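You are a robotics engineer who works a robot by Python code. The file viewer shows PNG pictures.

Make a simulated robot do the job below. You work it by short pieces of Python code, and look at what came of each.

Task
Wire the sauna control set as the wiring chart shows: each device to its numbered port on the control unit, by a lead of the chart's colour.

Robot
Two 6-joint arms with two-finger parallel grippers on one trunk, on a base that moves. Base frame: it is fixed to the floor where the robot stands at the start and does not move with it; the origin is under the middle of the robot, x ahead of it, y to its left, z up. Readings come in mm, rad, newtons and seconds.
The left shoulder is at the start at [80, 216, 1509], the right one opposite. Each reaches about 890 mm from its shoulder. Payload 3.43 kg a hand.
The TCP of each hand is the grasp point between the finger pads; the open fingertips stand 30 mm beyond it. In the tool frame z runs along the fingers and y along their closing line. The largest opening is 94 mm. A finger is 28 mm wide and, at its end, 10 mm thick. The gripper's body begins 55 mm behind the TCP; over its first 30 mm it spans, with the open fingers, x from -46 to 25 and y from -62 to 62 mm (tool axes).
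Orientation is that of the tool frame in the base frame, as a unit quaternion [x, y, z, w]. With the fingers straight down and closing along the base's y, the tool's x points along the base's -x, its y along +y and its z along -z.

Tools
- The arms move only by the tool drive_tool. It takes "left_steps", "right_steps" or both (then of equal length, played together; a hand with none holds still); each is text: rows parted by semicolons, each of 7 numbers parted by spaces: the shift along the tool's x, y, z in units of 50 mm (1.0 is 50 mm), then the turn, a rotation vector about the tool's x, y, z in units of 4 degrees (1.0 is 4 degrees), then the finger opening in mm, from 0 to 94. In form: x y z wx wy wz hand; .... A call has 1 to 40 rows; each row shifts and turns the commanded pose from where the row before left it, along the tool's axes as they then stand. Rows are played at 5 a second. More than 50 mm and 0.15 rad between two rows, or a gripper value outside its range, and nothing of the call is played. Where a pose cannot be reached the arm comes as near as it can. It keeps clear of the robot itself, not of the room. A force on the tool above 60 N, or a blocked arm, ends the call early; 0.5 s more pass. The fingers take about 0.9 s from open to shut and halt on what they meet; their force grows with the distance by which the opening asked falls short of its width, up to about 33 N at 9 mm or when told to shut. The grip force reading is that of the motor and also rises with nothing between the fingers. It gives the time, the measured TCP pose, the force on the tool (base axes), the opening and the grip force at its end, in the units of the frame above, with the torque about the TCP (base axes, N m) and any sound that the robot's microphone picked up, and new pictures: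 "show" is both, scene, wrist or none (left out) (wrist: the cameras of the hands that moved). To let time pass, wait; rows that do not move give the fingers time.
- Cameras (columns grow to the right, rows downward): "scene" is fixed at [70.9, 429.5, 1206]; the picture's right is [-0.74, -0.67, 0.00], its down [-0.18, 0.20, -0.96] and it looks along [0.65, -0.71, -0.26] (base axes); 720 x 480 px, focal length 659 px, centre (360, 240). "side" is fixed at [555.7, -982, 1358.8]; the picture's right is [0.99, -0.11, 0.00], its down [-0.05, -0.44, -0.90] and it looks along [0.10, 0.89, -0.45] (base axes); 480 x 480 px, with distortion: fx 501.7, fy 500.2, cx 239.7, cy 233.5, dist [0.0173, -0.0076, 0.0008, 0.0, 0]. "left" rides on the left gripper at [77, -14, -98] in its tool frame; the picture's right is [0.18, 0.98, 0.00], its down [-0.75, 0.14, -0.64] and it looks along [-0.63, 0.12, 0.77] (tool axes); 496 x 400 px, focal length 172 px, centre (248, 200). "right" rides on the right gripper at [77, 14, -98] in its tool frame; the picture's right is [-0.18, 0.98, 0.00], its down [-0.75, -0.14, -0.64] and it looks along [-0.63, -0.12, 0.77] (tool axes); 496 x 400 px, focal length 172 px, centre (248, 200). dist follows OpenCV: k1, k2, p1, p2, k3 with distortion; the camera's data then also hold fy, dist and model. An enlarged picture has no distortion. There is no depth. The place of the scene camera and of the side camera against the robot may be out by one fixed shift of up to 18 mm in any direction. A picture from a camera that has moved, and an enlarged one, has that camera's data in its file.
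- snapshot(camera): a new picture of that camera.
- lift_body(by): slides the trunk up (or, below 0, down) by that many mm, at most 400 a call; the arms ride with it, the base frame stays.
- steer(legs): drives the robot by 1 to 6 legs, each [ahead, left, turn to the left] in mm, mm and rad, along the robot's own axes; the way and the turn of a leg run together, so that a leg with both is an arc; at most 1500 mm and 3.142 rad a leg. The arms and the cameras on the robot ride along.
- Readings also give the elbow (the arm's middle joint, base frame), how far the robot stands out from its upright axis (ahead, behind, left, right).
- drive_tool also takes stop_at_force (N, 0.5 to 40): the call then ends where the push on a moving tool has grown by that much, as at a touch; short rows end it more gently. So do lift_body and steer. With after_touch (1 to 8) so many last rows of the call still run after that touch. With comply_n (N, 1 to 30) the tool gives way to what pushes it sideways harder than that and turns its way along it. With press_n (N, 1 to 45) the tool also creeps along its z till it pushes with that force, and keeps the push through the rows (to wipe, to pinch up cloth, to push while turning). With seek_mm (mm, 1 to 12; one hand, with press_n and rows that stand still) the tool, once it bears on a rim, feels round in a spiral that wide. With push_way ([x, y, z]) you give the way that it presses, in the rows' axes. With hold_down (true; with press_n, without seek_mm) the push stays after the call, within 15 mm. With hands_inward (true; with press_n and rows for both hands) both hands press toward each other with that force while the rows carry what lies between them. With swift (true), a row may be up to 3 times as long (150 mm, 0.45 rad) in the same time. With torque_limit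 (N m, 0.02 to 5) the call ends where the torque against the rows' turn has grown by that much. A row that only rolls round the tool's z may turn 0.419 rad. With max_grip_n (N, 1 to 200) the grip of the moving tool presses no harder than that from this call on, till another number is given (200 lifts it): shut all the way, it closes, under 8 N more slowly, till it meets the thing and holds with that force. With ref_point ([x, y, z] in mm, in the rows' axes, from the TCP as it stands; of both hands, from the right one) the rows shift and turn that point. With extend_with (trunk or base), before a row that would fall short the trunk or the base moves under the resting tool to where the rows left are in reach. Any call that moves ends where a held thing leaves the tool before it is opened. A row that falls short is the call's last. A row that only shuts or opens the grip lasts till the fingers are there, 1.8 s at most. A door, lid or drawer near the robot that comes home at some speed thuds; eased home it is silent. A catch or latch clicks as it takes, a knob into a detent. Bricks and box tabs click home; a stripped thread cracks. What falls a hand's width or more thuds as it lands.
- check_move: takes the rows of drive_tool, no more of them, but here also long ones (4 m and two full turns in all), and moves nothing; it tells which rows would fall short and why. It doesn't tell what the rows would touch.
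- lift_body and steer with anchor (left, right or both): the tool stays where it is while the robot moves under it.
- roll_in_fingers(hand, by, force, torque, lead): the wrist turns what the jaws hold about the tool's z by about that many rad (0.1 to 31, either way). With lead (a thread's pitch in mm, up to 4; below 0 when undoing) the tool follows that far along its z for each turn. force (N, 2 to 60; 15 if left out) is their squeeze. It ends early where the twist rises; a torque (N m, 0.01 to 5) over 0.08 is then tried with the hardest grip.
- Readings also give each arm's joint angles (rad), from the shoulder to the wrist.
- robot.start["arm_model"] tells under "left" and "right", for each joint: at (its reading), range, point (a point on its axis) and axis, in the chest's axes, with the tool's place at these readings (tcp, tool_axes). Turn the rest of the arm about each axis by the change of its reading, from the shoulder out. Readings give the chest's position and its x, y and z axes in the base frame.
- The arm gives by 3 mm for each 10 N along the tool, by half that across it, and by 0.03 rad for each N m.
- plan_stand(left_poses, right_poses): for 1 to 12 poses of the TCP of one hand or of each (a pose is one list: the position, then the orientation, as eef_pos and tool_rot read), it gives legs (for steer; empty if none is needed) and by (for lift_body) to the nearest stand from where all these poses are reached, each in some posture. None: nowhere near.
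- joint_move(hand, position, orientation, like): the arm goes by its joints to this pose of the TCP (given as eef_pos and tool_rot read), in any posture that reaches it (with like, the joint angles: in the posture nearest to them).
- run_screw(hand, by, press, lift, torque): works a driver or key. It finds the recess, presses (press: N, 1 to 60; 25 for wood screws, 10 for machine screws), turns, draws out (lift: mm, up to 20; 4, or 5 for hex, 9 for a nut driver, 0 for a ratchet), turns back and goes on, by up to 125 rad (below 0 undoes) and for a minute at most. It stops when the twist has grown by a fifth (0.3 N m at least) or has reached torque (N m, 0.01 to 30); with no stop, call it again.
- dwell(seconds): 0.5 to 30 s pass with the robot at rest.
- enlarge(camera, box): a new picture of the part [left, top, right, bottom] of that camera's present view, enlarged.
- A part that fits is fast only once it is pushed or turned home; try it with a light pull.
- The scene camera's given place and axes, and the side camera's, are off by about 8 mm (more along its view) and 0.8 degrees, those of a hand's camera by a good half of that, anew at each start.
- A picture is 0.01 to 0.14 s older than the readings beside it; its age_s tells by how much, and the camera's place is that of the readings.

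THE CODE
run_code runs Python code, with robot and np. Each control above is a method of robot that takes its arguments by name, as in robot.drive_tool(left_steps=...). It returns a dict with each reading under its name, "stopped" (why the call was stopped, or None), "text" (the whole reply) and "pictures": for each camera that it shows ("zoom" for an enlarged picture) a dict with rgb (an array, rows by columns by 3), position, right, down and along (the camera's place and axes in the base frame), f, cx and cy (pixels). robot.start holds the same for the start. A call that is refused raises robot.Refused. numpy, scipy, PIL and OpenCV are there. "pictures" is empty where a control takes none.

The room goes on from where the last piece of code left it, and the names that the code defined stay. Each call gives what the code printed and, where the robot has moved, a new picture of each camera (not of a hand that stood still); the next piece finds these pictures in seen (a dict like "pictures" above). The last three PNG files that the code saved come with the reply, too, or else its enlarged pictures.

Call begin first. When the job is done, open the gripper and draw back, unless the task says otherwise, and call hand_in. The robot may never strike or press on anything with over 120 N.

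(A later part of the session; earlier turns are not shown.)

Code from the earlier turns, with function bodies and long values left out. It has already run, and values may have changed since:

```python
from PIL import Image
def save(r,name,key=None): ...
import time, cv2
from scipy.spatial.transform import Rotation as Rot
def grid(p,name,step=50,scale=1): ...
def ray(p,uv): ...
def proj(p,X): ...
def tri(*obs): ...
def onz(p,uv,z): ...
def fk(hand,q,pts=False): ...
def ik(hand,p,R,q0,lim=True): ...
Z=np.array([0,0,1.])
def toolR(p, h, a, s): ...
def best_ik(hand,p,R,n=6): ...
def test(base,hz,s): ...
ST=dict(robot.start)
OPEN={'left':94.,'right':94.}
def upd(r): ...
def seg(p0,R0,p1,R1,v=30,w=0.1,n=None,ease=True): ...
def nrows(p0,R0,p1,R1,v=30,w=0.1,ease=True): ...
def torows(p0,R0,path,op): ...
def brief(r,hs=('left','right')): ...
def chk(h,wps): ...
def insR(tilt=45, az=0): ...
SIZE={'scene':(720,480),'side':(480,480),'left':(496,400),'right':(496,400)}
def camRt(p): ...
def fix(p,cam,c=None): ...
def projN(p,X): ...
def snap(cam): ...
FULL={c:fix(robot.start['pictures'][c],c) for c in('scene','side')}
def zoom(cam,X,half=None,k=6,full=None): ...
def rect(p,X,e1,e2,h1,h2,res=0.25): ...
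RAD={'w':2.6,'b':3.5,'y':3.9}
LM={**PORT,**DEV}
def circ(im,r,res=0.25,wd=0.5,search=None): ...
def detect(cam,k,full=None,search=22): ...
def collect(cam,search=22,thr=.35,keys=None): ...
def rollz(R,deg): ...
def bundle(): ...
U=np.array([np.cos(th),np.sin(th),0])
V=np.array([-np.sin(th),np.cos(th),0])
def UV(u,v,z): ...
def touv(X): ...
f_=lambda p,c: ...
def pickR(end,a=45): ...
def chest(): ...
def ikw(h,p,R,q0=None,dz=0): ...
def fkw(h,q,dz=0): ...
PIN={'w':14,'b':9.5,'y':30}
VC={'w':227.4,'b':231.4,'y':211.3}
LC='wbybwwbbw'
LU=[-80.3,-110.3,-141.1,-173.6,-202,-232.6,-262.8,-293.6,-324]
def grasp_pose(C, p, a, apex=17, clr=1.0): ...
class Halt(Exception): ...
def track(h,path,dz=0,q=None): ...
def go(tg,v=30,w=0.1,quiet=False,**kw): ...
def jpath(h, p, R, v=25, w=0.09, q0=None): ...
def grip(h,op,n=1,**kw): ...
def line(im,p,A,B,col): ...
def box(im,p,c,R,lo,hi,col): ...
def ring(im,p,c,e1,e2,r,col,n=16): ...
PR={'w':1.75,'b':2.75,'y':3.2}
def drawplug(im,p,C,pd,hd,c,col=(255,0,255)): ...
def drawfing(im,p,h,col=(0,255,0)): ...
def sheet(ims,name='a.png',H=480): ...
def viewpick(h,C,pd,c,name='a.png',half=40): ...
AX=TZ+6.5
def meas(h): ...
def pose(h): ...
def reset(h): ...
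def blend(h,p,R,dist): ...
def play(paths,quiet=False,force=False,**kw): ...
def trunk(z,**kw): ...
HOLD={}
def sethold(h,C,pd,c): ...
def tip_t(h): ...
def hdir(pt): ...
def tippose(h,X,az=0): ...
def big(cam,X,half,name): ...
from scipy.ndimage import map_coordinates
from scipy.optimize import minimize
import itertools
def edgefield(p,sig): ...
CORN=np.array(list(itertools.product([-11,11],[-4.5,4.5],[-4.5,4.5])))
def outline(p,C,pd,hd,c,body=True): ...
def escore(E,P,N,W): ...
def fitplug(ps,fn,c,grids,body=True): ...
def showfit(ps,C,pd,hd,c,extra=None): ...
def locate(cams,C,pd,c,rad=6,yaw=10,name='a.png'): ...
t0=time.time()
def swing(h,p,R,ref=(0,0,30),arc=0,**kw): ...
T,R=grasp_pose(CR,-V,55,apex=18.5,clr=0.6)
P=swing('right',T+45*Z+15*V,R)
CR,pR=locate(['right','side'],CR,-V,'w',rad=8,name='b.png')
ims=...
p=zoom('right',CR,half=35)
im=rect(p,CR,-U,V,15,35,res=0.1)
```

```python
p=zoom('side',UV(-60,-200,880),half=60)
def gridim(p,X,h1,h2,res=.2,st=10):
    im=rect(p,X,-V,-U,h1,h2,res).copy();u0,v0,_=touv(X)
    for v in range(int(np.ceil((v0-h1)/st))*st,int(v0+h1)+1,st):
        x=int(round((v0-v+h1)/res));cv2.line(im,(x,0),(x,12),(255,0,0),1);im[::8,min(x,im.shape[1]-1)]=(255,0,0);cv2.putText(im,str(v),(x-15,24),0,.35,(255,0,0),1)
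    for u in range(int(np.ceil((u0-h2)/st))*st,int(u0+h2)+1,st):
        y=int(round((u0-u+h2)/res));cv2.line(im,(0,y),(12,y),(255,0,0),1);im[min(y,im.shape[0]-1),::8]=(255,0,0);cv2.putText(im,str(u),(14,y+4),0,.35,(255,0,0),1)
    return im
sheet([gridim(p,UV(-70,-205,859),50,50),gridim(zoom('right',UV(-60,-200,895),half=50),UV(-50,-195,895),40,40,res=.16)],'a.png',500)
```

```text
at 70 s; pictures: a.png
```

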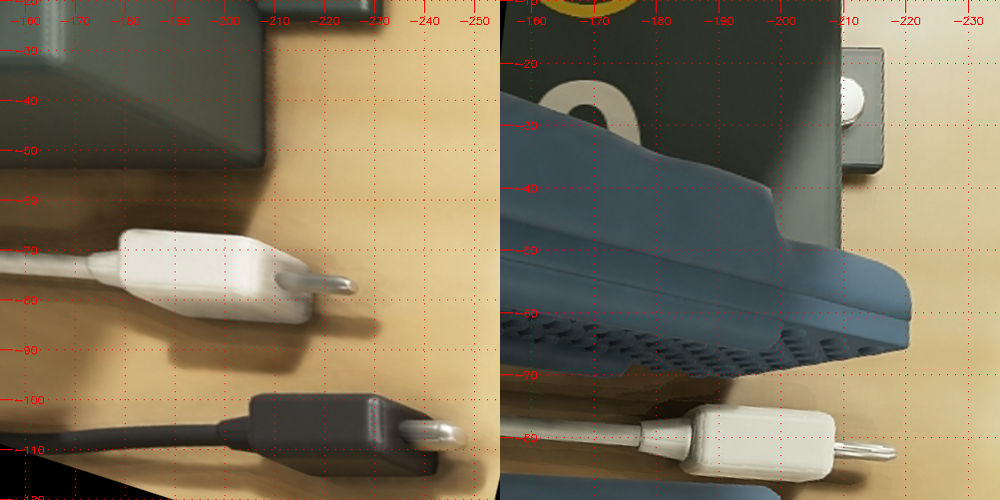

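```python
def yawv(p,deg): return Rot.from_euler('z',deg,degrees=True).as_matrix()@p
def axz(v): return 865.9+0.0017*v
pg=yawv(-V,4.5);print(pg@U)
CR=UV(-78.8,-205.6,axz(-206));T,R=grasp_pose(CR,pg,55,apex=19,clr=0.6)
OPEN['right']=20.5
go({'right':(T+16*Z,R)},v=12)
C_,p_=locate(['right'],CR,pR,'w',rad=3,yaw=5,name='b.png')
viewpick('right',C_,p_,'w')
```

```text
0.07845909572784496
right [720.7, -368.3, 904.7] F [-0.2, 0.5, -0.2] w 20.6 g 0.0 q [-0.312, 0.675, 0.0, 0.895, -0.951, -1.765, -1.433]
  at [ -81.  -183.   904.5] err [-0.5  0.1  0.2] [-0.16 -0.03 -0.06]
plug [ -78.6 -206.9  865.5] yaw -3.9 score 63
at 71 s; pictures: scene, right, side, b.png, a.png
```

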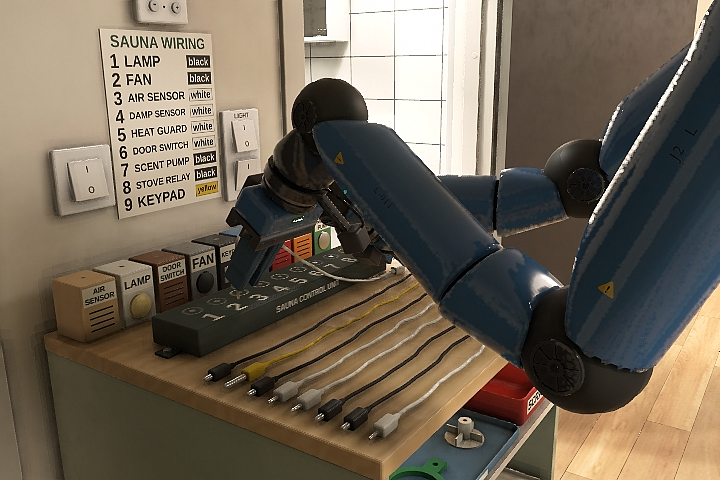

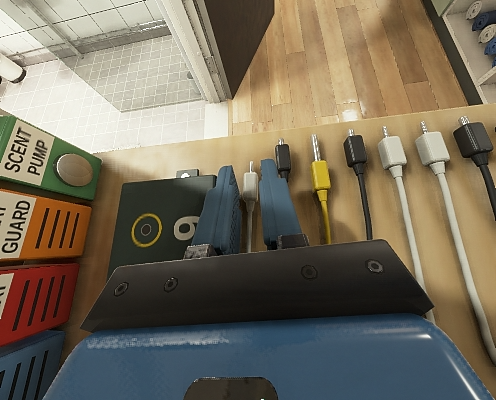

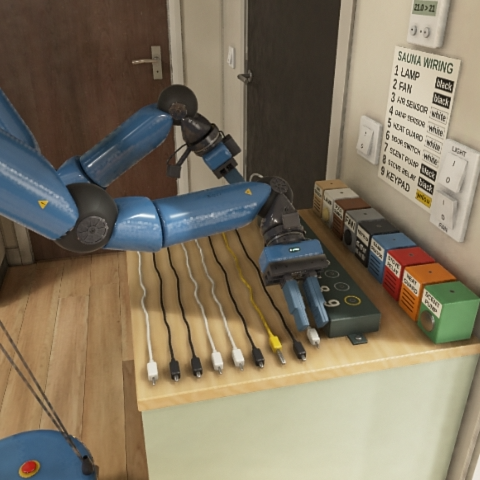

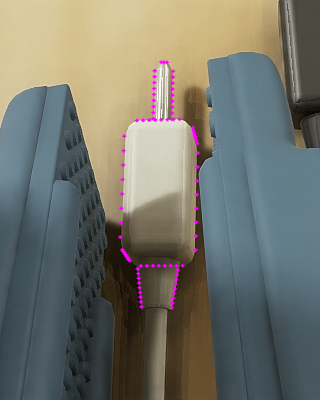

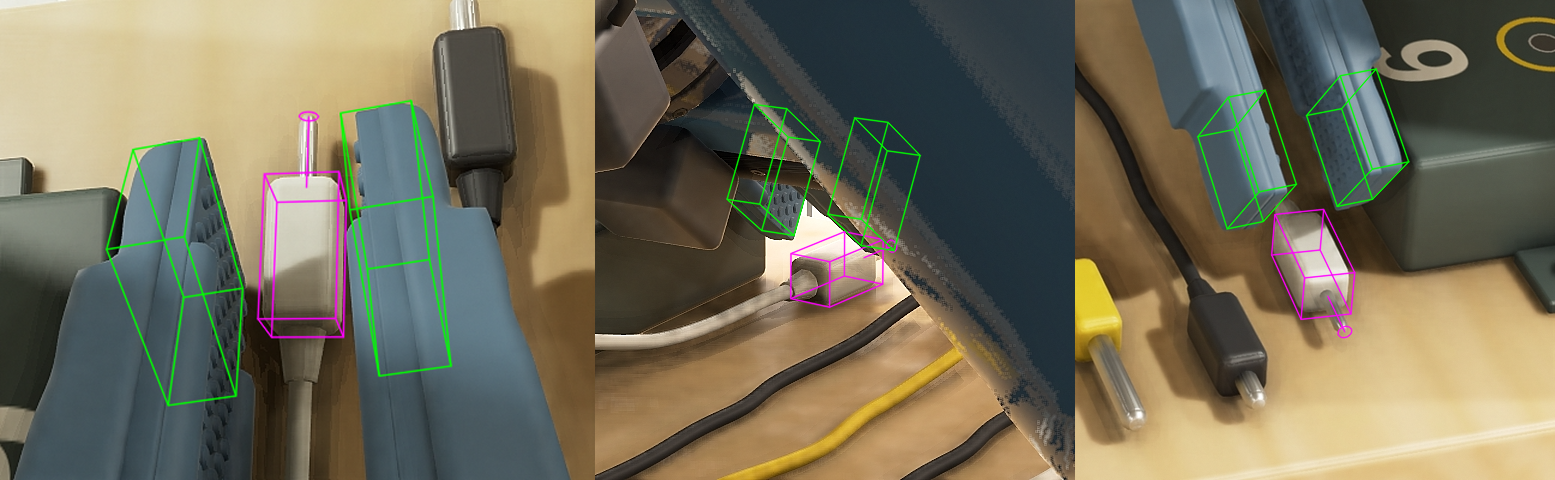

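```python
CR=UV(-78.8,-206.3,axz(-206));T,R=grasp_pose(CR,pg,55,apex=19,clr=0.6)
r=go({'right':(T,R)},v=4,stop_at_force=5)
print(ST['right_wrist_torque'])
if not r['stopped']:
    grip('right',0);grip('right',0,2)
    viewpick('right',CR,pg,'w')
```

```text
right [720.6, -368.2, 888.1] F [0.3, 0.9, 2.4] w 20.6 g 0.0 q [-0.312, 0.686, 0.0, 0.827, -0.944, -1.73, -1.384]
  at [ -80.9 -183.4  888.2] err [-0.4  0.3 -0.1] [-0.12 -0.05 -0.1 ]
[0.0, 0.02, 0.01]
right [720.4, -368.1, 888.1] F [-0.2, 0.7, 1.3] w 11.8 g 33.2 q [-0.312, 0.686, 0.0, 0.826, -0.942, -1.73, -1.384]
right [720.5, -368.1, 888.1] F [-0.2, 0.1, 2.4] w 11.8 g 32.9 q [-0.312, 0.686, 0.0, 0.824, -0.942, -1.73, -1.384]
at 74 s; pictures: scene, right, side, a.png
```

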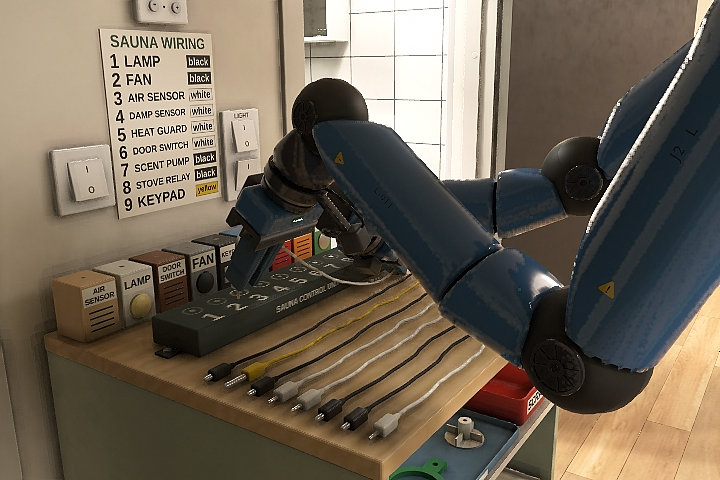

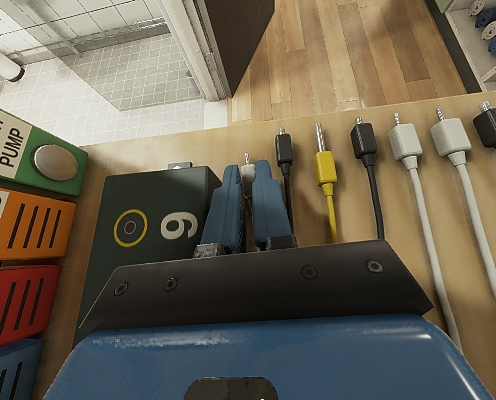

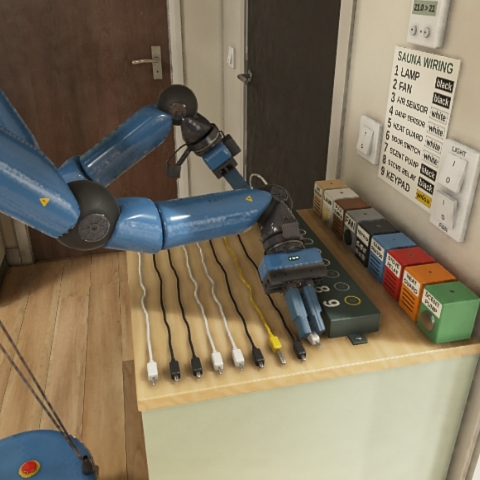

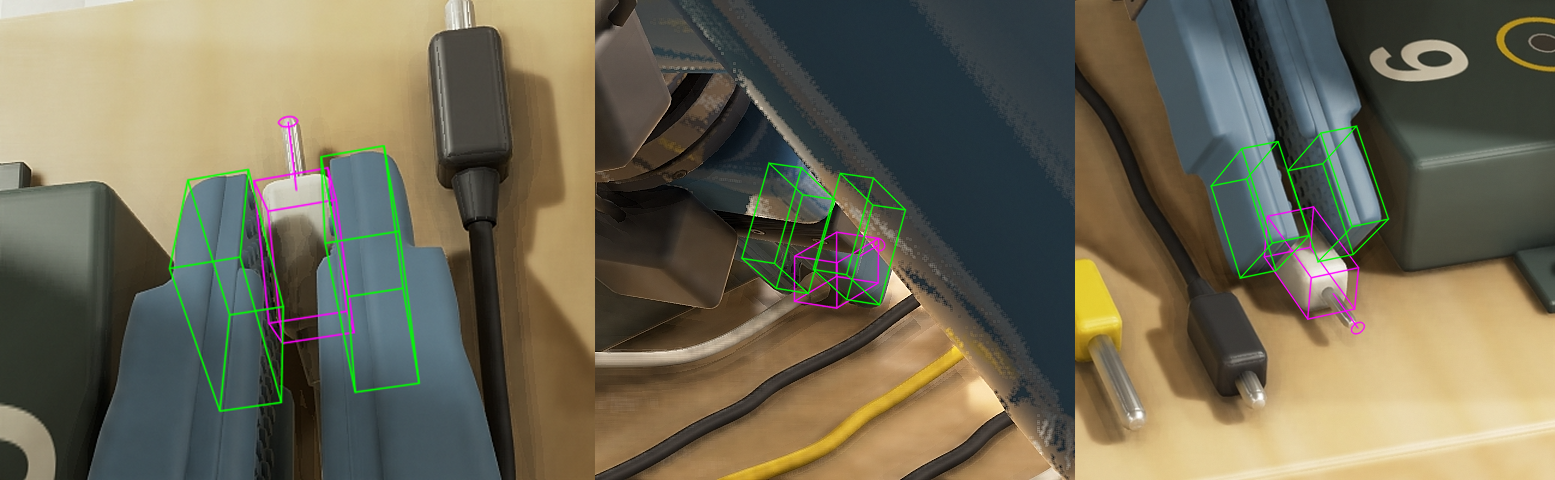

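```python
sethold('right',CR+0.2*V,pg,'w')
go({'right':(pose('right')[0]+55*Z+15*V-4*U,None)},v=12)
Tt,Rt=tippose('right',UV(-85,-110,940));P=swing('right',Tt,Rt,ref=tip_t('right'),arc=10)
play({'right':P})
trunk(1390)
big('scene',UV(-60,0,980),170,'a.png');big('side',UV(-60,-50,980),170,'b.png')
```

```text
hold [-5.598  0.    31.657] 55.12831174327234
right [714.4, -354.4, 942.8] F [0.0, -0.2, -0.2] w 11.8 g 33.2 q [-0.339, 0.665, 0.0, 1.031, -0.974, -1.855, -1.524]
  at [ -85.3 -168.4  943.1] err [-0.3  0.  -0.2] [-0.04 -0.03  0.01]
right [683.5, -302.0, 989.2] F [-0.5, -0.1, -0.6] w 11.8 g 33.0 q [-0.19, 0.321, 0.0, 1.929, -0.106, -1.644, 0.145]
  at [-109.3 -112.   989.2] err [-1.3 -2.2 -0.5] [ 0.08 -0.23  0.46]
trunk 1390.3 [-107.  169. 1049.] [-109. -110. 1060.]
at 84 s; pictures: scene, right, left, side, a.png, b.png
```

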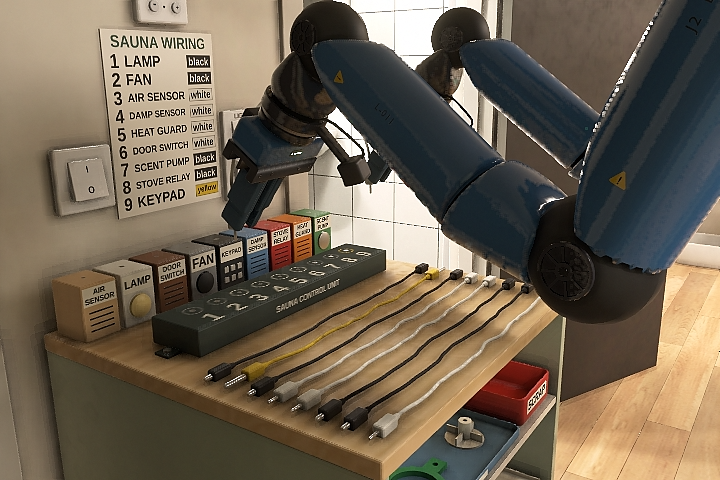

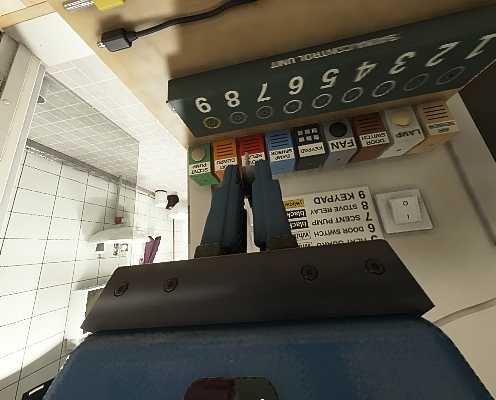

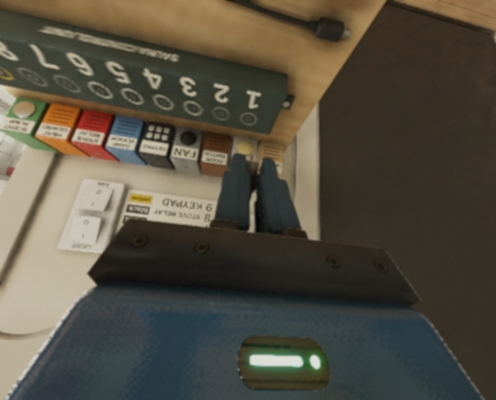

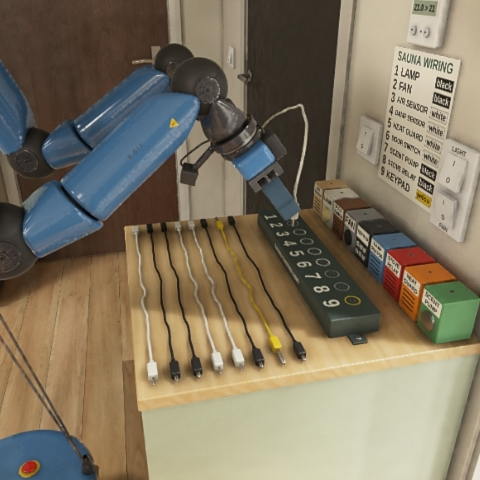

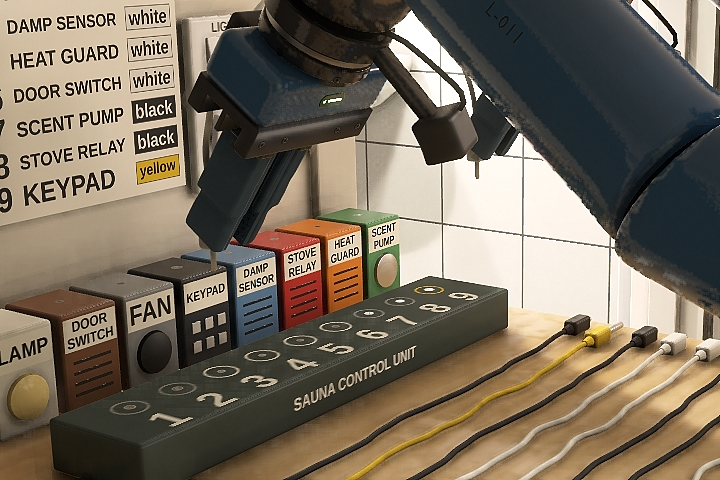

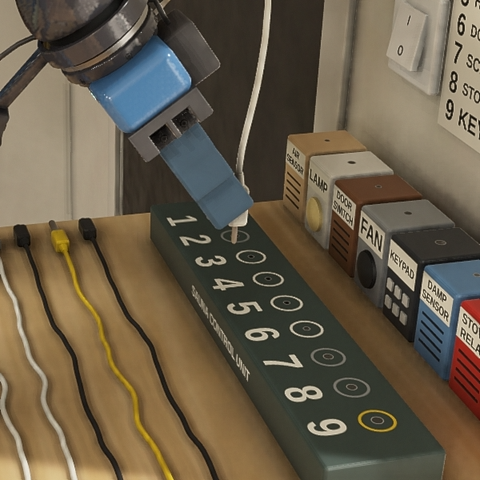

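```python
def tipw(h): T,R=pose(h);return T+R@tip_t(h)
def gotip(tg,**kw):
    return play({h:swing(h,*tippose(h,X,az),ref=tip_t(h),**{k:kw[k] for k in('v','w') if k in kw}) for h,(X,az) in tg.items()},**{k:v for k,v in kw.items() if k not in('v','w')})
gotip({'right':(LM['damp']+45*Z,0),'left':(UV(10,150,990),0)})
gotip({'right':(LM['damp']+7*Z,0)},v=10)
def plugw(h,m=False):
    T,R=meas(h) if m else pose(h);H=HOLD[h];return T+R@H['C'],R@H['p'],R@hdir(H['p'])
def viewins(h,k,name='a.png',cams=None,half=28):
    ims=[];S=LM[k]
    for cam in cams or (h,'scene','side'):
        p=zoom(cam,S+12*Z,half=half)
        def ex(im,p): ring(im,p,S,U,V,RAD[HOLD[h]['c']]+1,(0,255,255))
        ims+=showfit([p],*plugw(h,cam==h),HOLD[h]['c'],ex)
    sheet(ims,name)
viewins('right','damp')
```

```text
right [891.2, -221.6, 1029.6] F [0.1, -0.4, 0.0] w 11.8 g 32.4 q [-0.204, 1.0, 0.0, 0.599, -0.134, -1.007, 0.248]
left [746.0, -29.3, 1037.4] F [0.2, -0.3, 0.4] w 12.0 g 33.0 q [-0.175, 0.538, 0.0, 1.494, -0.105, -1.429, 0.162]
  at [ 107.1  -60.3 1029.6] err [ 2.8 -2.   0.7] [ 0.26  0.27 -0.16]
  at [ -11.5  149.8 1037.6] err [ 0.8 -0.1 -0.3] [0.05 0.07 0.23]
right [885.8, -219.1, 990.6] F [-0.7, -0.2, -0.6] w 11.7 g 33.5 q [-0.211, 1.023, 0.0, 0.429, -0.164, -0.86, 0.286]
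  at [103.3 -57.5 990.7] err [-1.4  0.3 -0.2] [-0.05 -0.   -0.08]
at 90 s; pictures: scene, right, left, side, a.png
```

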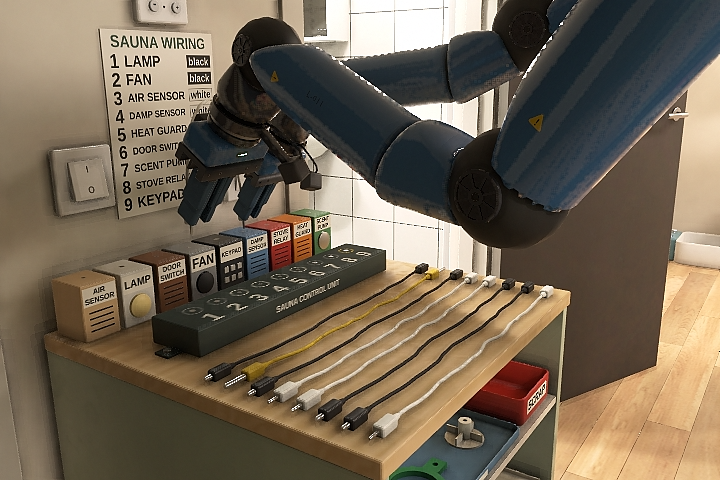

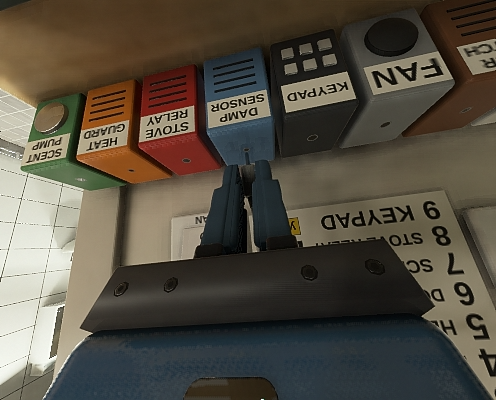

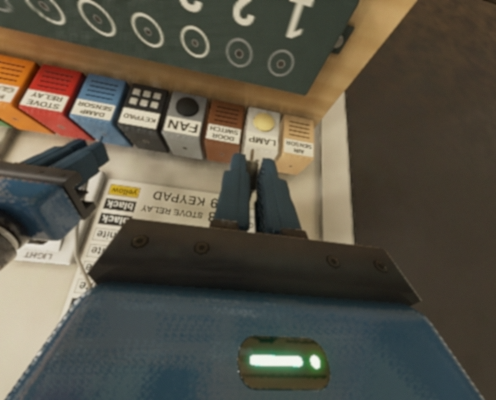

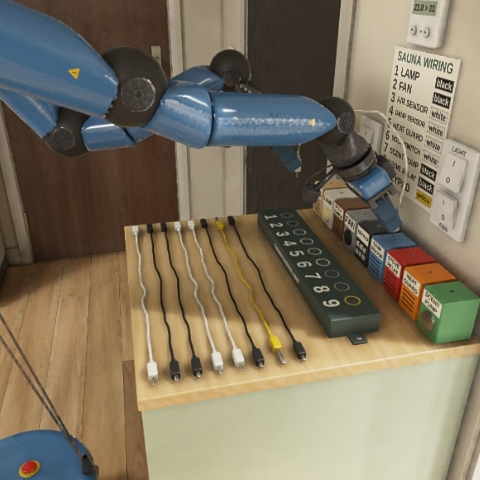

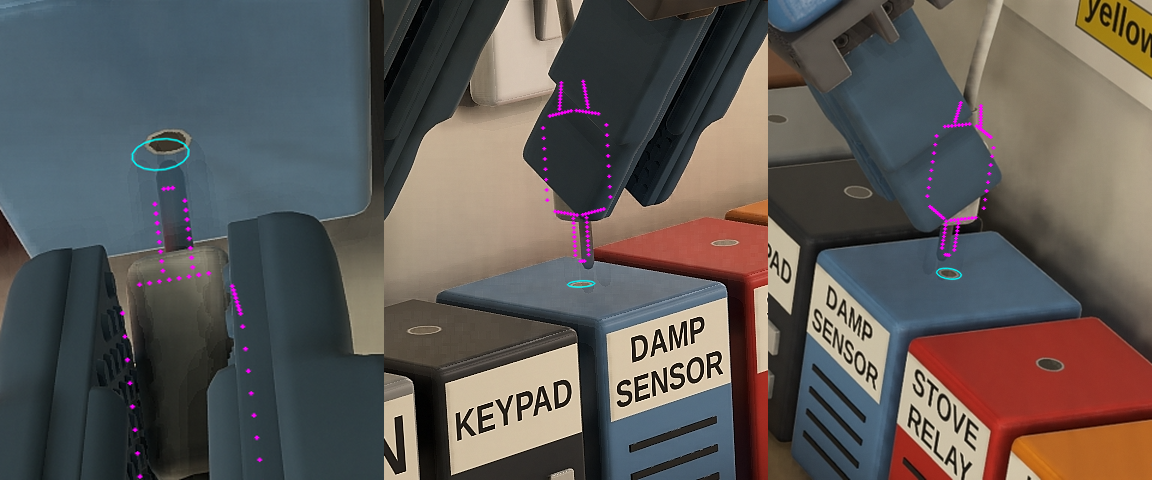

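```python
r=upd(robot.dwell(seconds=.5));brief(r,('right',))
ims=[]
for cam in ('right','scene','side'):
    p=zoom(cam,LM['damp']+18*Z,half=22);im=p['rgb'].copy();C_,p_,h_=plugw('right',cam=='right');drawplug(im,p,C_,p_,h_,'w');drawfing(im,p,'right');ring(im,p,LM['damp'],U,V,3.6,(0,255,255))
    if cam=='scene': im=im[:,120:600]
    ims.append(im)
sheet(ims,H=560)
```

```text
right [885.8, -219.3, 990.6] F [-0.1, 0.3, 0.0] w 11.7 g 32.8 q [-0.211, 1.023, 0.0, 0.429, -0.164, -0.86, 0.284]
at 91 s; pictures: scene, side, a.png
```

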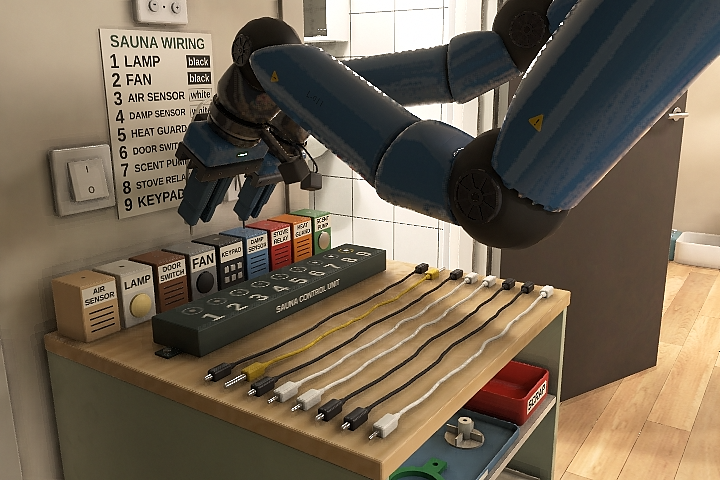

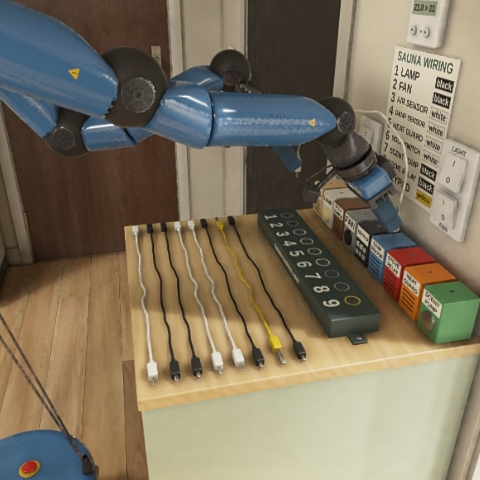

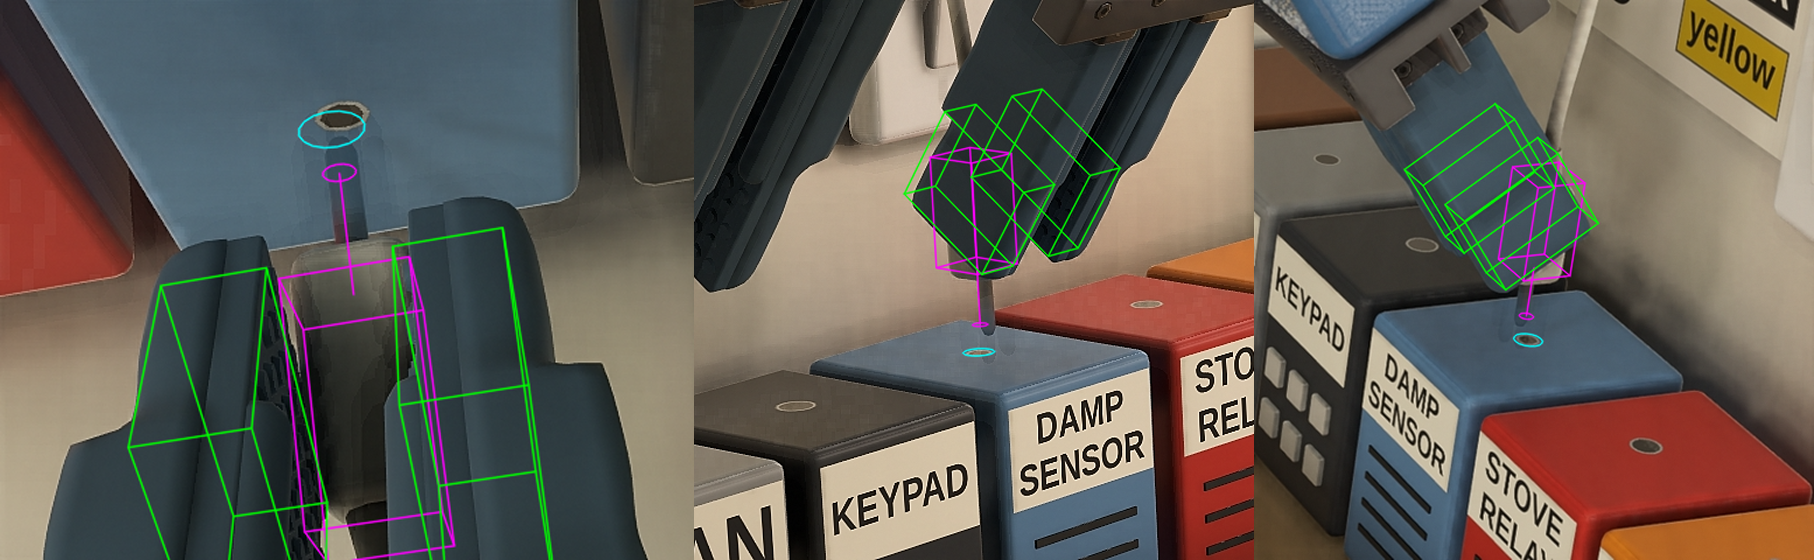

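```python
for h in('right','left'):
    r=robot.snapshot(camera=h);p=r['pictures'][h];T,R=meas(h);Rc,t=camRt(p)
    print(h,R.T@(t-T),np.degrees(Rot.from_matrix(R.T@Rc).as_rotvec()),p['age_s'],[k for k in r if k!='pictures'])
    p=robot.enlarge(camera=h,box=[200,120,300,200])['pictures']['zoom'];Rc,t=camRt(p);print(h,R.T@(t-T),np.degrees(Rot.from_matrix(R.T@Rc).as_rotvec()),p['f'],p['cx'],p['cy'])
    p=robot.start['pictures'][h];Rc,t=camRt(p);T0=np.array(robot.start[h+'_eef_pos']);R0=Rot.from_quat(robot.start[h+'_tool_rot']).as_matrix();print(h,R0.T@(t-T0),np.degrees(Rot.from_matrix(R0.T@Rc).as_rotvec()))
    Tf,Rf,_=fkw(h,ST[h+'_joint angles']);print('fk',Tf-T,pose(h)[0]-T)
```

```text
right [ 77.827  15.442 -95.572] [-28.928 -34.854  96.047] 0.04 ['stopped', 'text', 'taken']
right [ 77.827  15.442 -95.572] [-28.928 -34.854  96.047] 850.6 238.1 398.4
right [ 77.7  14.8 -97.7] [-28.935 -34.822  95.986]
fk [ 1.265 -0.334  1.565] [ 1.232 -0.058  0.139]
left [ 76.369 -14.579 -97.441] [-33.063 -27.751  75.909] 0.014 ['stopped', 'text', 'taken']
left [ 76.369 -14.579 -97.441] [-33.063 -27.751  75.909] 850.6 238.1 398.4
left [ 76.5   -16.094 -96.868] [-33.26  -27.498  75.951]
fk [ 0.206 -0.224  2.149] [ 0.336 -0.557 -0.882]
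at 91 s; pictures: 423_zoom.png, 425_zoom.png
```

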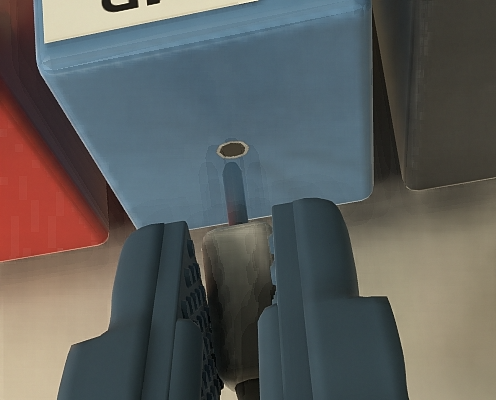

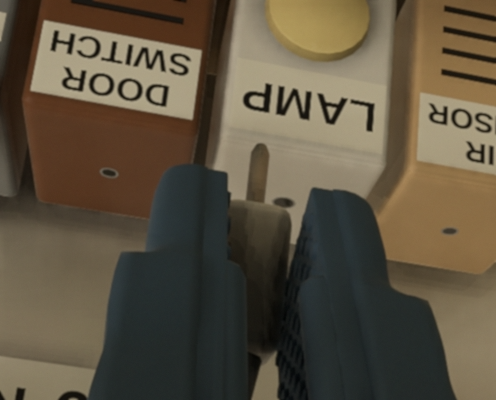

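```python
MS={'left':[],'right':[]}
def addms(h,p,T,R):
    Rc,t=camRt(p);x=np.r_[R.T@(t-T),Rot.from_matrix(R.T@Rc).as_rotvec()]
    if not any(np.abs(x-y)[:3].max()<.3 for y in MS[h]): MS[h].append(x)
for h in MS: addms(h,robot.start['pictures'][h],np.array(robot.start[h+'_eef_pos']),Rot.from_quat(robot.start[h+'_tool_rot']).as_matrix())
def mount(h):
    m=np.array(MS[h]);nom=np.array([77,-14 if h=='left' else 14,-98.]);n=len(m)
    return (m[:,:3].sum(0)+8*nom)/(n+8),Rot.from_rotvec(m[:,3:].mean(0)).as_matrix()
_fix=fix
def fixw(p,cam):
    if cam in MS:
        addms(cam,p,*meas(cam));t,Rm=mount(cam);T,R=pose(cam);Rc=R@Rm
        p=dict(p);p.update(position=T+R@t,right=Rc[:,0],down=Rc[:,1],along=Rc[:,2])
    return fix(p,cam)
def snap(cam): return fixw(robot.snapshot(camera=cam)['pictures'][cam],cam)
def zoom(cam,X,half=None,k=6,full=None):
    if full is None: full=fix(FULL[cam]['raw'],cam) if cam in FULL else snap(cam)
    uv=projN(full,X);W,H=SIZE[cam]
    if half is not None:
        d=(np.array(X)-full['position'])@full['along'];k=min(6,H/2/(half*full['f']/d));k=max(k,1)
    w,h=W/k,H/k
    l=float(np.clip(uv[0]-w/2,0,W-w));t=float(np.clip(uv[1]-h/2,0,H-h))
    box=[int(round(l)),int(round(t)),int(round(l+w)),int(round(t+h))]
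    return fixw(robot.enlarge(camera=cam,box=box)['pictures']['zoom'],cam)
def crop(im,o,r,out=330):
    M=np.array([[out/(2*r),0,out/2-o[0]*out/(2*r)],[0,out/(2*r),out/2-o[1]*out/(2*r)]]);return cv2.warpAffine(im,M,(out,out),flags=cv2.INTER_CUBIC),M
def closeups(ps,X,half,draw,out=330,gain=True):
    ims=[]
    for p in ps:
        r=half*p['f']/((X-p['position'])@p['along']);o=projN(p,X);im,M=crop(p['rgb'],o-.5,r,out);s=M[0,0]
        if gain: im=(255*(im/255.)**0.7).astype(np.uint8)
        q=dict(p);q.update(f=p['f']*s,cx=(p['cx']-o[0])*s+out/2+.5,cy=(p['cy']-o[1])*s+out/2+.5)
        if draw: draw(im,q)
        ims.append(im)
    return ims
def dots(im,P,col=(255,0,255)):
    for x in P: cv2.circle(im,(int((x[0]-.5)*16),int((x[1]-.5)*16)),14,col,-1,cv2.LINE_AA,4)
def aim(h,k,cams=None,name='a.png',rad=3):
    S=LM[k];c=HOLD[h]['c'];C,pd,hd=plugw(h);L=13+PIN[c];tip=C+L*pd;ps=[]
    for cam in cams or (h,'scene','side'):
        p=zoom(cam,S+10*Z,half=26)
        if cam in MS:
            a,b,s=circ(rect(p,S,-V,-U,14,14),RAD[c],search=8);off=-a*V-b*U
            d=S-p['position'];d/=np.linalg.norm(d);off-=d*(off@d);p['position']=p['position']-off;print('wrist socket off',off.round(1),'s %.2f'%s)
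        ps.append(p)
    sd=np.cross(pd,hd)
    def fn(x):
        p2=pd+hd*(x[3]*.05 if len(x)>3 else 0);p2/=np.linalg.norm(p2);return tip+x[0]*U+x[1]*V+x[2]*Z-L*p2,p2,np.cross(sd,p2)
    g=np.arange(-rad,rad+.1,1)
    x,Sc=fitplug(ps,fn,c,[g,g,[-2,0,2],[0]],body=False)
    C2,p2,h2=fn(x);t2=C2+L*p2;rel=touv(t2)-touv(S)
    print('tip-socket',rel.round(2),'vs model',x[:3].round(1),'tilt %.1f score %.0f'%(np.degrees(x[3]*.05),Sc))
    def dr(im,q):
        P,N,W=outline(q,C2,p2,h2,c,False);dots(im,P[W>0]);ring(im,q,S,U,V,RAD[c]+1,(0,255,255));dots(im,projN(q,np.array([S+Z*z for z in range(0,8,1)])),(0,255,0))
    sheet(closeups(ps,S+(rel[2]+PIN[c])*.5*Z,max(16,(rel[2]+PIN[c])*.5+7),dr),name,330)
    return t2-S
off=aim('right','damp')
```

```text
wrist socket off [0.6 0.  0.9] s 0.81
tip-socket [-3.27 -0.16  4.28] vs model [-1.9 -0.6 -2.6] tilt 1.8 score 53
at 91 s; pictures: a.png
```

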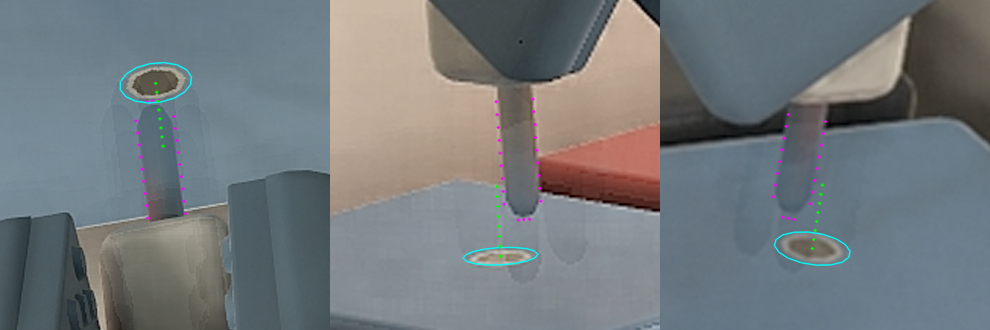

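```python
def nudge(h,d,**kw): return go({h:(pose(h)[0]+d,None)},**kw)
nudge('right',-off+4*Z,quiet=True)
off=aim('right','damp')
if np.linalg.norm(off[:2])>.4: nudge('right',-off*[1,1,0],quiet=True);off=aim('right','damp')
z0=pose('right')[0][2]-off[2]
for i in range(9):
    r=nudge('right',-2*Z,quiet=True,stop_at_force=8)
    print(round(z0-pose('right')[0][2],1),round(z0-meas('right')[0][2],1),ST['right_wrist_force'],ST['right_wrist_torque'])
    if r['stopped'] or ST['right_wrist_force'][2]>6: break
sheet(closeups([zoom(c,LM['damp']+10*Z) for c in('right','scene','side')],LM['damp']+8*Z,20,None),'b.png',330)
```

```text
wrist socket off [ 0.4 -0.5  0.6] s 0.80
tip-socket [0.76 0.91 4.61] vs model [-1.9  0.2 -1.8] tilt 1.7 score 56
wrist socket off [0.2 0.6 0.3] s 0.81
tip-socket [-0.85 -0.69  5.35] vs model [-2.2 -0.8 -0.8] tilt 1.5 score 54
-3.4 -3.5 [-0.9, 0.5, -1.0] [0.03, -0.02, -0.01]
-1.4 -1.7 [0.7, -0.5, -0.4] [-0.03, -0.02, 0.0]
0.3 -0.6 [0.7, 0.7, -0.1] [0.02, 0.0, 0.0]
-0.7 -0.7 [-0.3, 0.2, -0.8] [-0.04, -0.01, -0.03]
1.0 0.7 [1.1, -0.1, 0.5] [0.0, -0.08, -0.02]
2.4 1.1 [1.9, -0.8, 3.2] [0.02, -0.14, -0.01]
Traceback (most recent call last):
  File "code37", line 8, in <module>
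    r=nudge('right',-2*Z,quiet=True,stop_at_force=8)
  File "code37", line 2, in nudge
    def nudge(h,d,**kw): return go({h:(pose(h)[0]+d,None)},**kw)
                                ~~^^^^^^^^^^^^^^^^^^^^^^^^^^^^^^
  File "code18", line 30, in go
    return play({h:seg(*st[h],*tg[h],n=n) for h in tg},quiet,**kw)
  File "code22", line 15, in play
    if (m<0.015 or e>2 or j>.45) and not force: raise Halt('%s path margin %.2f err %.1f jump %.2f'%(h,m,e,j))
                                                ^^^^^^^^^^^^^^^^^^^^^^^^^^^^^^^^^^^^^^^^^^^^^^^^^^^^^^^^^^^^^^
Halt: right path margin 0.18 err 2.7 jump 0.06
at 95 s; pictures: scene, right, side, a.png
```

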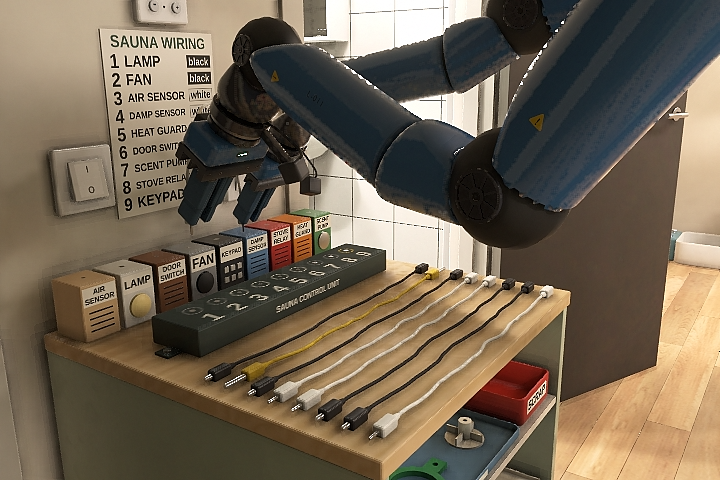

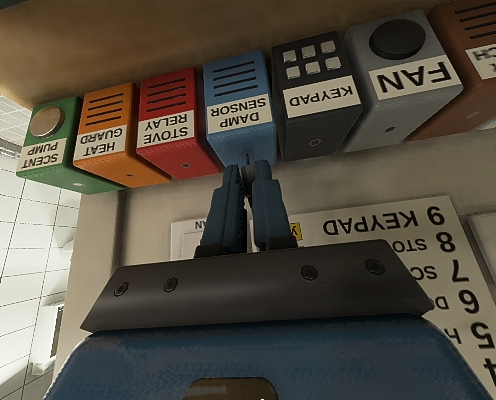

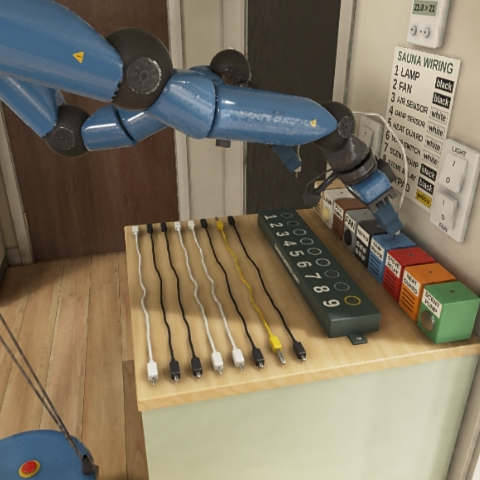

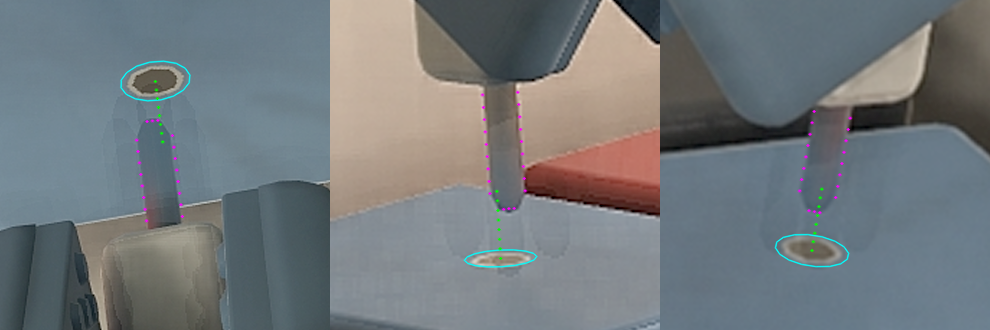

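```python
nudge('right',20*Z,v=8)
print(ST['chest position'])
trunk(1300,anchor='both')
gotip({'right':(LM['damp']+8*Z+1.5*U,0)},v=8)
off=aim('right','damp')
for i in range(3):
    nudge('right',-off+4*Z,quiet=True);off=aim('right','damp')
```

```text
right [890.0, -218.2, 1000.4] F [-0.1, 0.3, 0.4] w 11.7 g 33.5 q [-0.211, 1.026, 0.0, 0.459, -0.159, -0.894, 0.278]
  at [ 105.3  -57.3 1001.7] err [ 0.4  0.3 -0.6] [0.03 0.09 0.06]
[61.4, -249.4, 1390.1]
trunk 1302.6 [ -11.  151. 1039.] [ 106.  -58. 1003.]
right [890.6, -219.6, 989.8] F [0.5, 0.8, -0.6] w 11.7 g 33.1 q [-0.211, 0.995, 0.0, 0.763, -0.134, -1.162, 0.23]
  at [106.5 -58.1 990.8] err [ 0.4 -0.1 -1.1] [-0.01 -0.   -0.  ]
wrist socket off [ 0.5 -0.3  0.8] s 0.82
tip-socket [ 0.37 -0.05  4.71] vs model [-1.5  0.1 -2.2] tilt 1.6 score 53
wrist socket off [ 0.4 -0.   0.6] s 0.82
tip-socket [-0.52 -0.42  2.72] vs model [-2.1 -0.1 -3.2] tilt 3.4 score 49
wrist socket off [ 0.5 -0.3  0.8] s 0.82
tip-socket [0.05 0.3  4.96] vs model [-1.9  0.2 -2. ] tilt 1.2 score 55
wrist socket off [ 0.2 -0.5  0.3] s 0.81
tip-socket [0.38 0.24 4.49] vs model [-1.6  0.4 -1.4] tilt 1.6 score 53
at 101 s; pictures: scene, right, side, a.png
```

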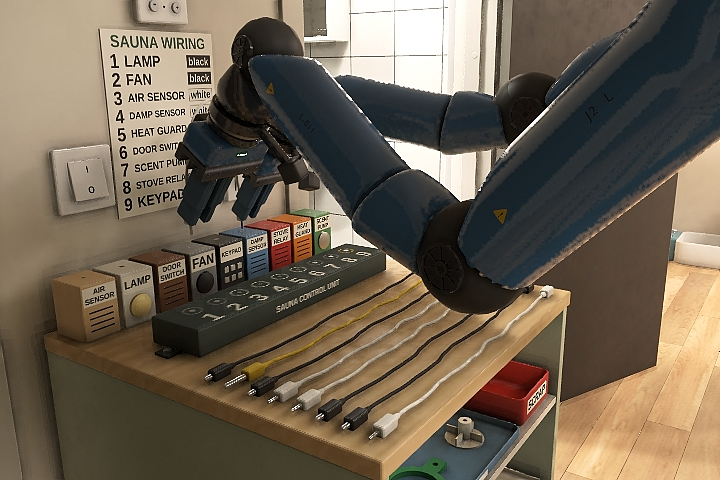

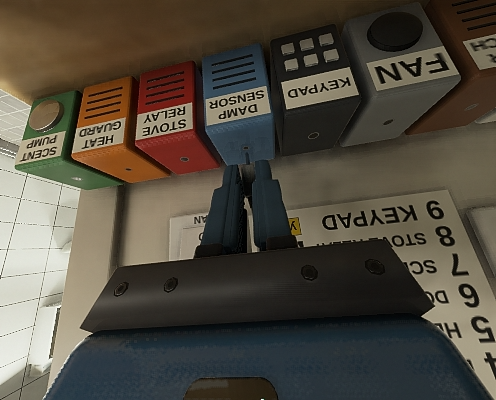

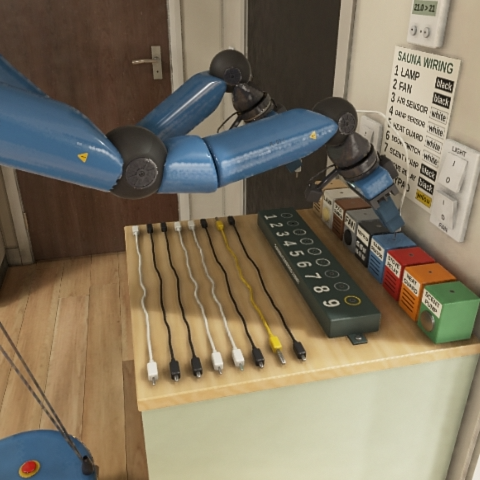

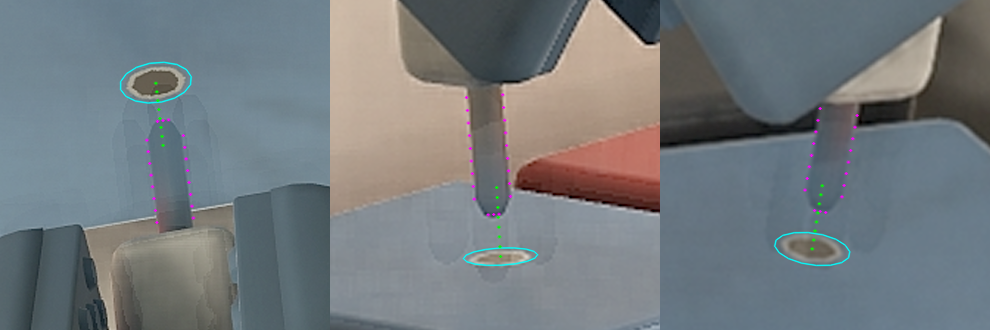

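```python
def press(h,N=14,seek=2,n=5):
    T,R=pose(h);kw=dict(press_n=N,push_way=(R.T@-Z).round(4).tolist())
    if seek: kw['seek_mm']=seek
    r=upd(robot.drive_tool(**{h+'_steps':';'.join(['0 0 0 0 0 0 0']*n)},**kw));reset(h)
    print([l for l in r['text'].split('\n') if not any(l.startswith(k) for k in('left_','right_','chest','trunk','robot x','stands','left joints','right joints'))])
    brief(r,(h,));print(' moved',(touv(pose(h)[0])-touv(T)).round(1),'rot',np.degrees(Rot.from_matrix(pose(h)[1]@R.T).as_rotvec()).round(1));return r
def see(k,cams,name='b.png',half=20,dz=8): sheet(closeups([zoom(c,LM[k]+dz*Z,half=half*1.3) for c in cams],LM[k]+dz*Z,half,None),name,330)
r=press('right')
see('damp',('right','scene','side'))
```

```text
['clock: 103.9', 'the right tool went since the first touch: [-0.9, -0.1, -8.0]', 'heard: snap', 'stopped in row 5 (right hand): it sank and bears again, or is held from two sides; the commanded pose is now the measured one']
STOPPED: stopped in row 5 (right hand): it sank and bears again, or is held from two sides; the commanded pose is now the measured one
  ! heard: snap
right [889.1, -218.8, 972.3] F [-2.0, 0.8, -0.6] w 11.7 g 33.0 q [-0.213, 0.962, 0.0, 0.764, -0.145, -1.11, 0.237]
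 moved [ -1.2   0.9 -17.5] rot [ 0.1 -1.5 -0.1]
at 104 s; pictures: scene, right, side, b.png
```

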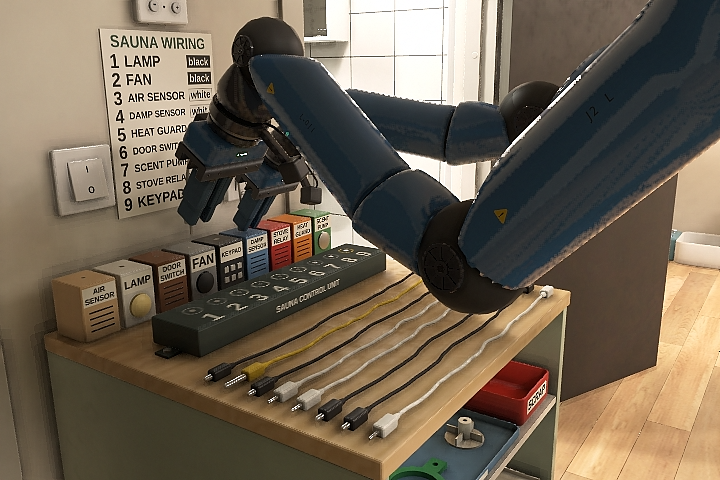

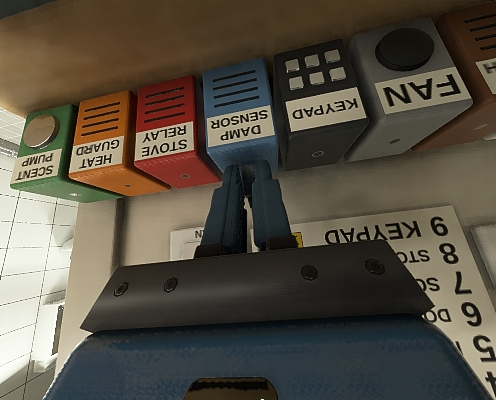

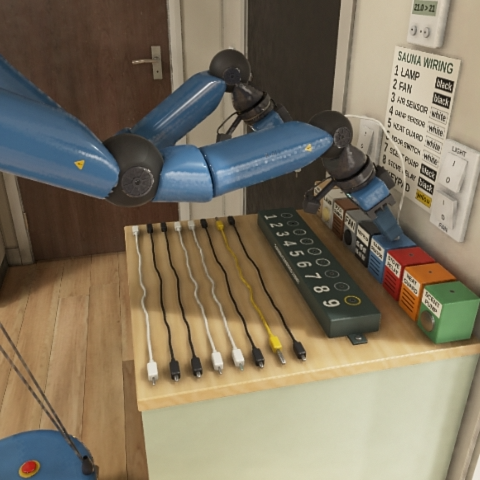

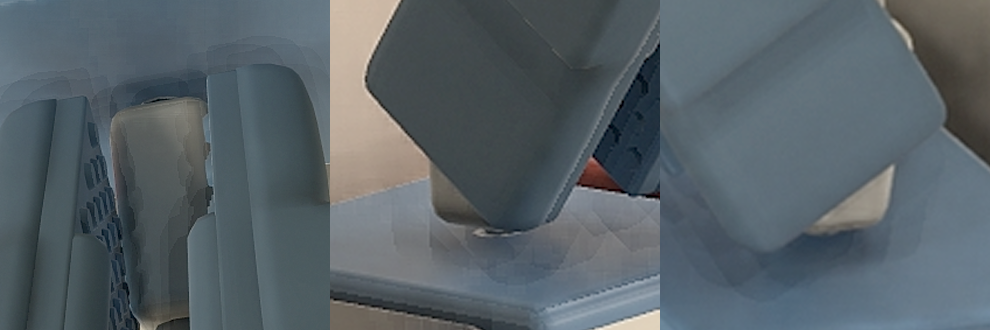

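```python
def rel(h,d,n=3,**kw):
    T,R=pose(h);row=' '.join('%.5f'%x for x in R.T@np.array(d)/50/n)+' 0 0 0 %.1f'%OPEN[h]
    r=upd(robot.drive_tool(**{h+'_steps':';'.join([row]*n+['0 0 0 0 0 0 %.1f'%OPEN[h]]*2)},**kw));reset(h);brief(r,());print(' rel',np.array(d),'z',ST[h+'_eef_pos'][2],'F',ST[h+'_wrist_force']);return r
ims=[]
def one(k): return closeups([zoom('scene',LM[k]+5*Z)],LM[k]+5*Z,14,None)[0]
ims.append(one('damp'))
rel('right',-4*Z,n=4);ims.append(one('damp'))
rel('right',4*Z,n=4);ims.append(one('damp'))
rel('right',1*Z,n=2);ims.append(one('damp'))
sheet(ims,'b.png',330)
```

```text
rel [-0. -0. -4.] z 972.3 F [-4.6, 0.2, 2.8]
 rel [0. 0. 4.] z 972.4 F [-4.0, 0.3, -0.3]
 rel [0. 0. 1.] z 972.4 F [-4.6, 0.2, -1.5]
at 107 s; pictures: scene, side, b.png
```

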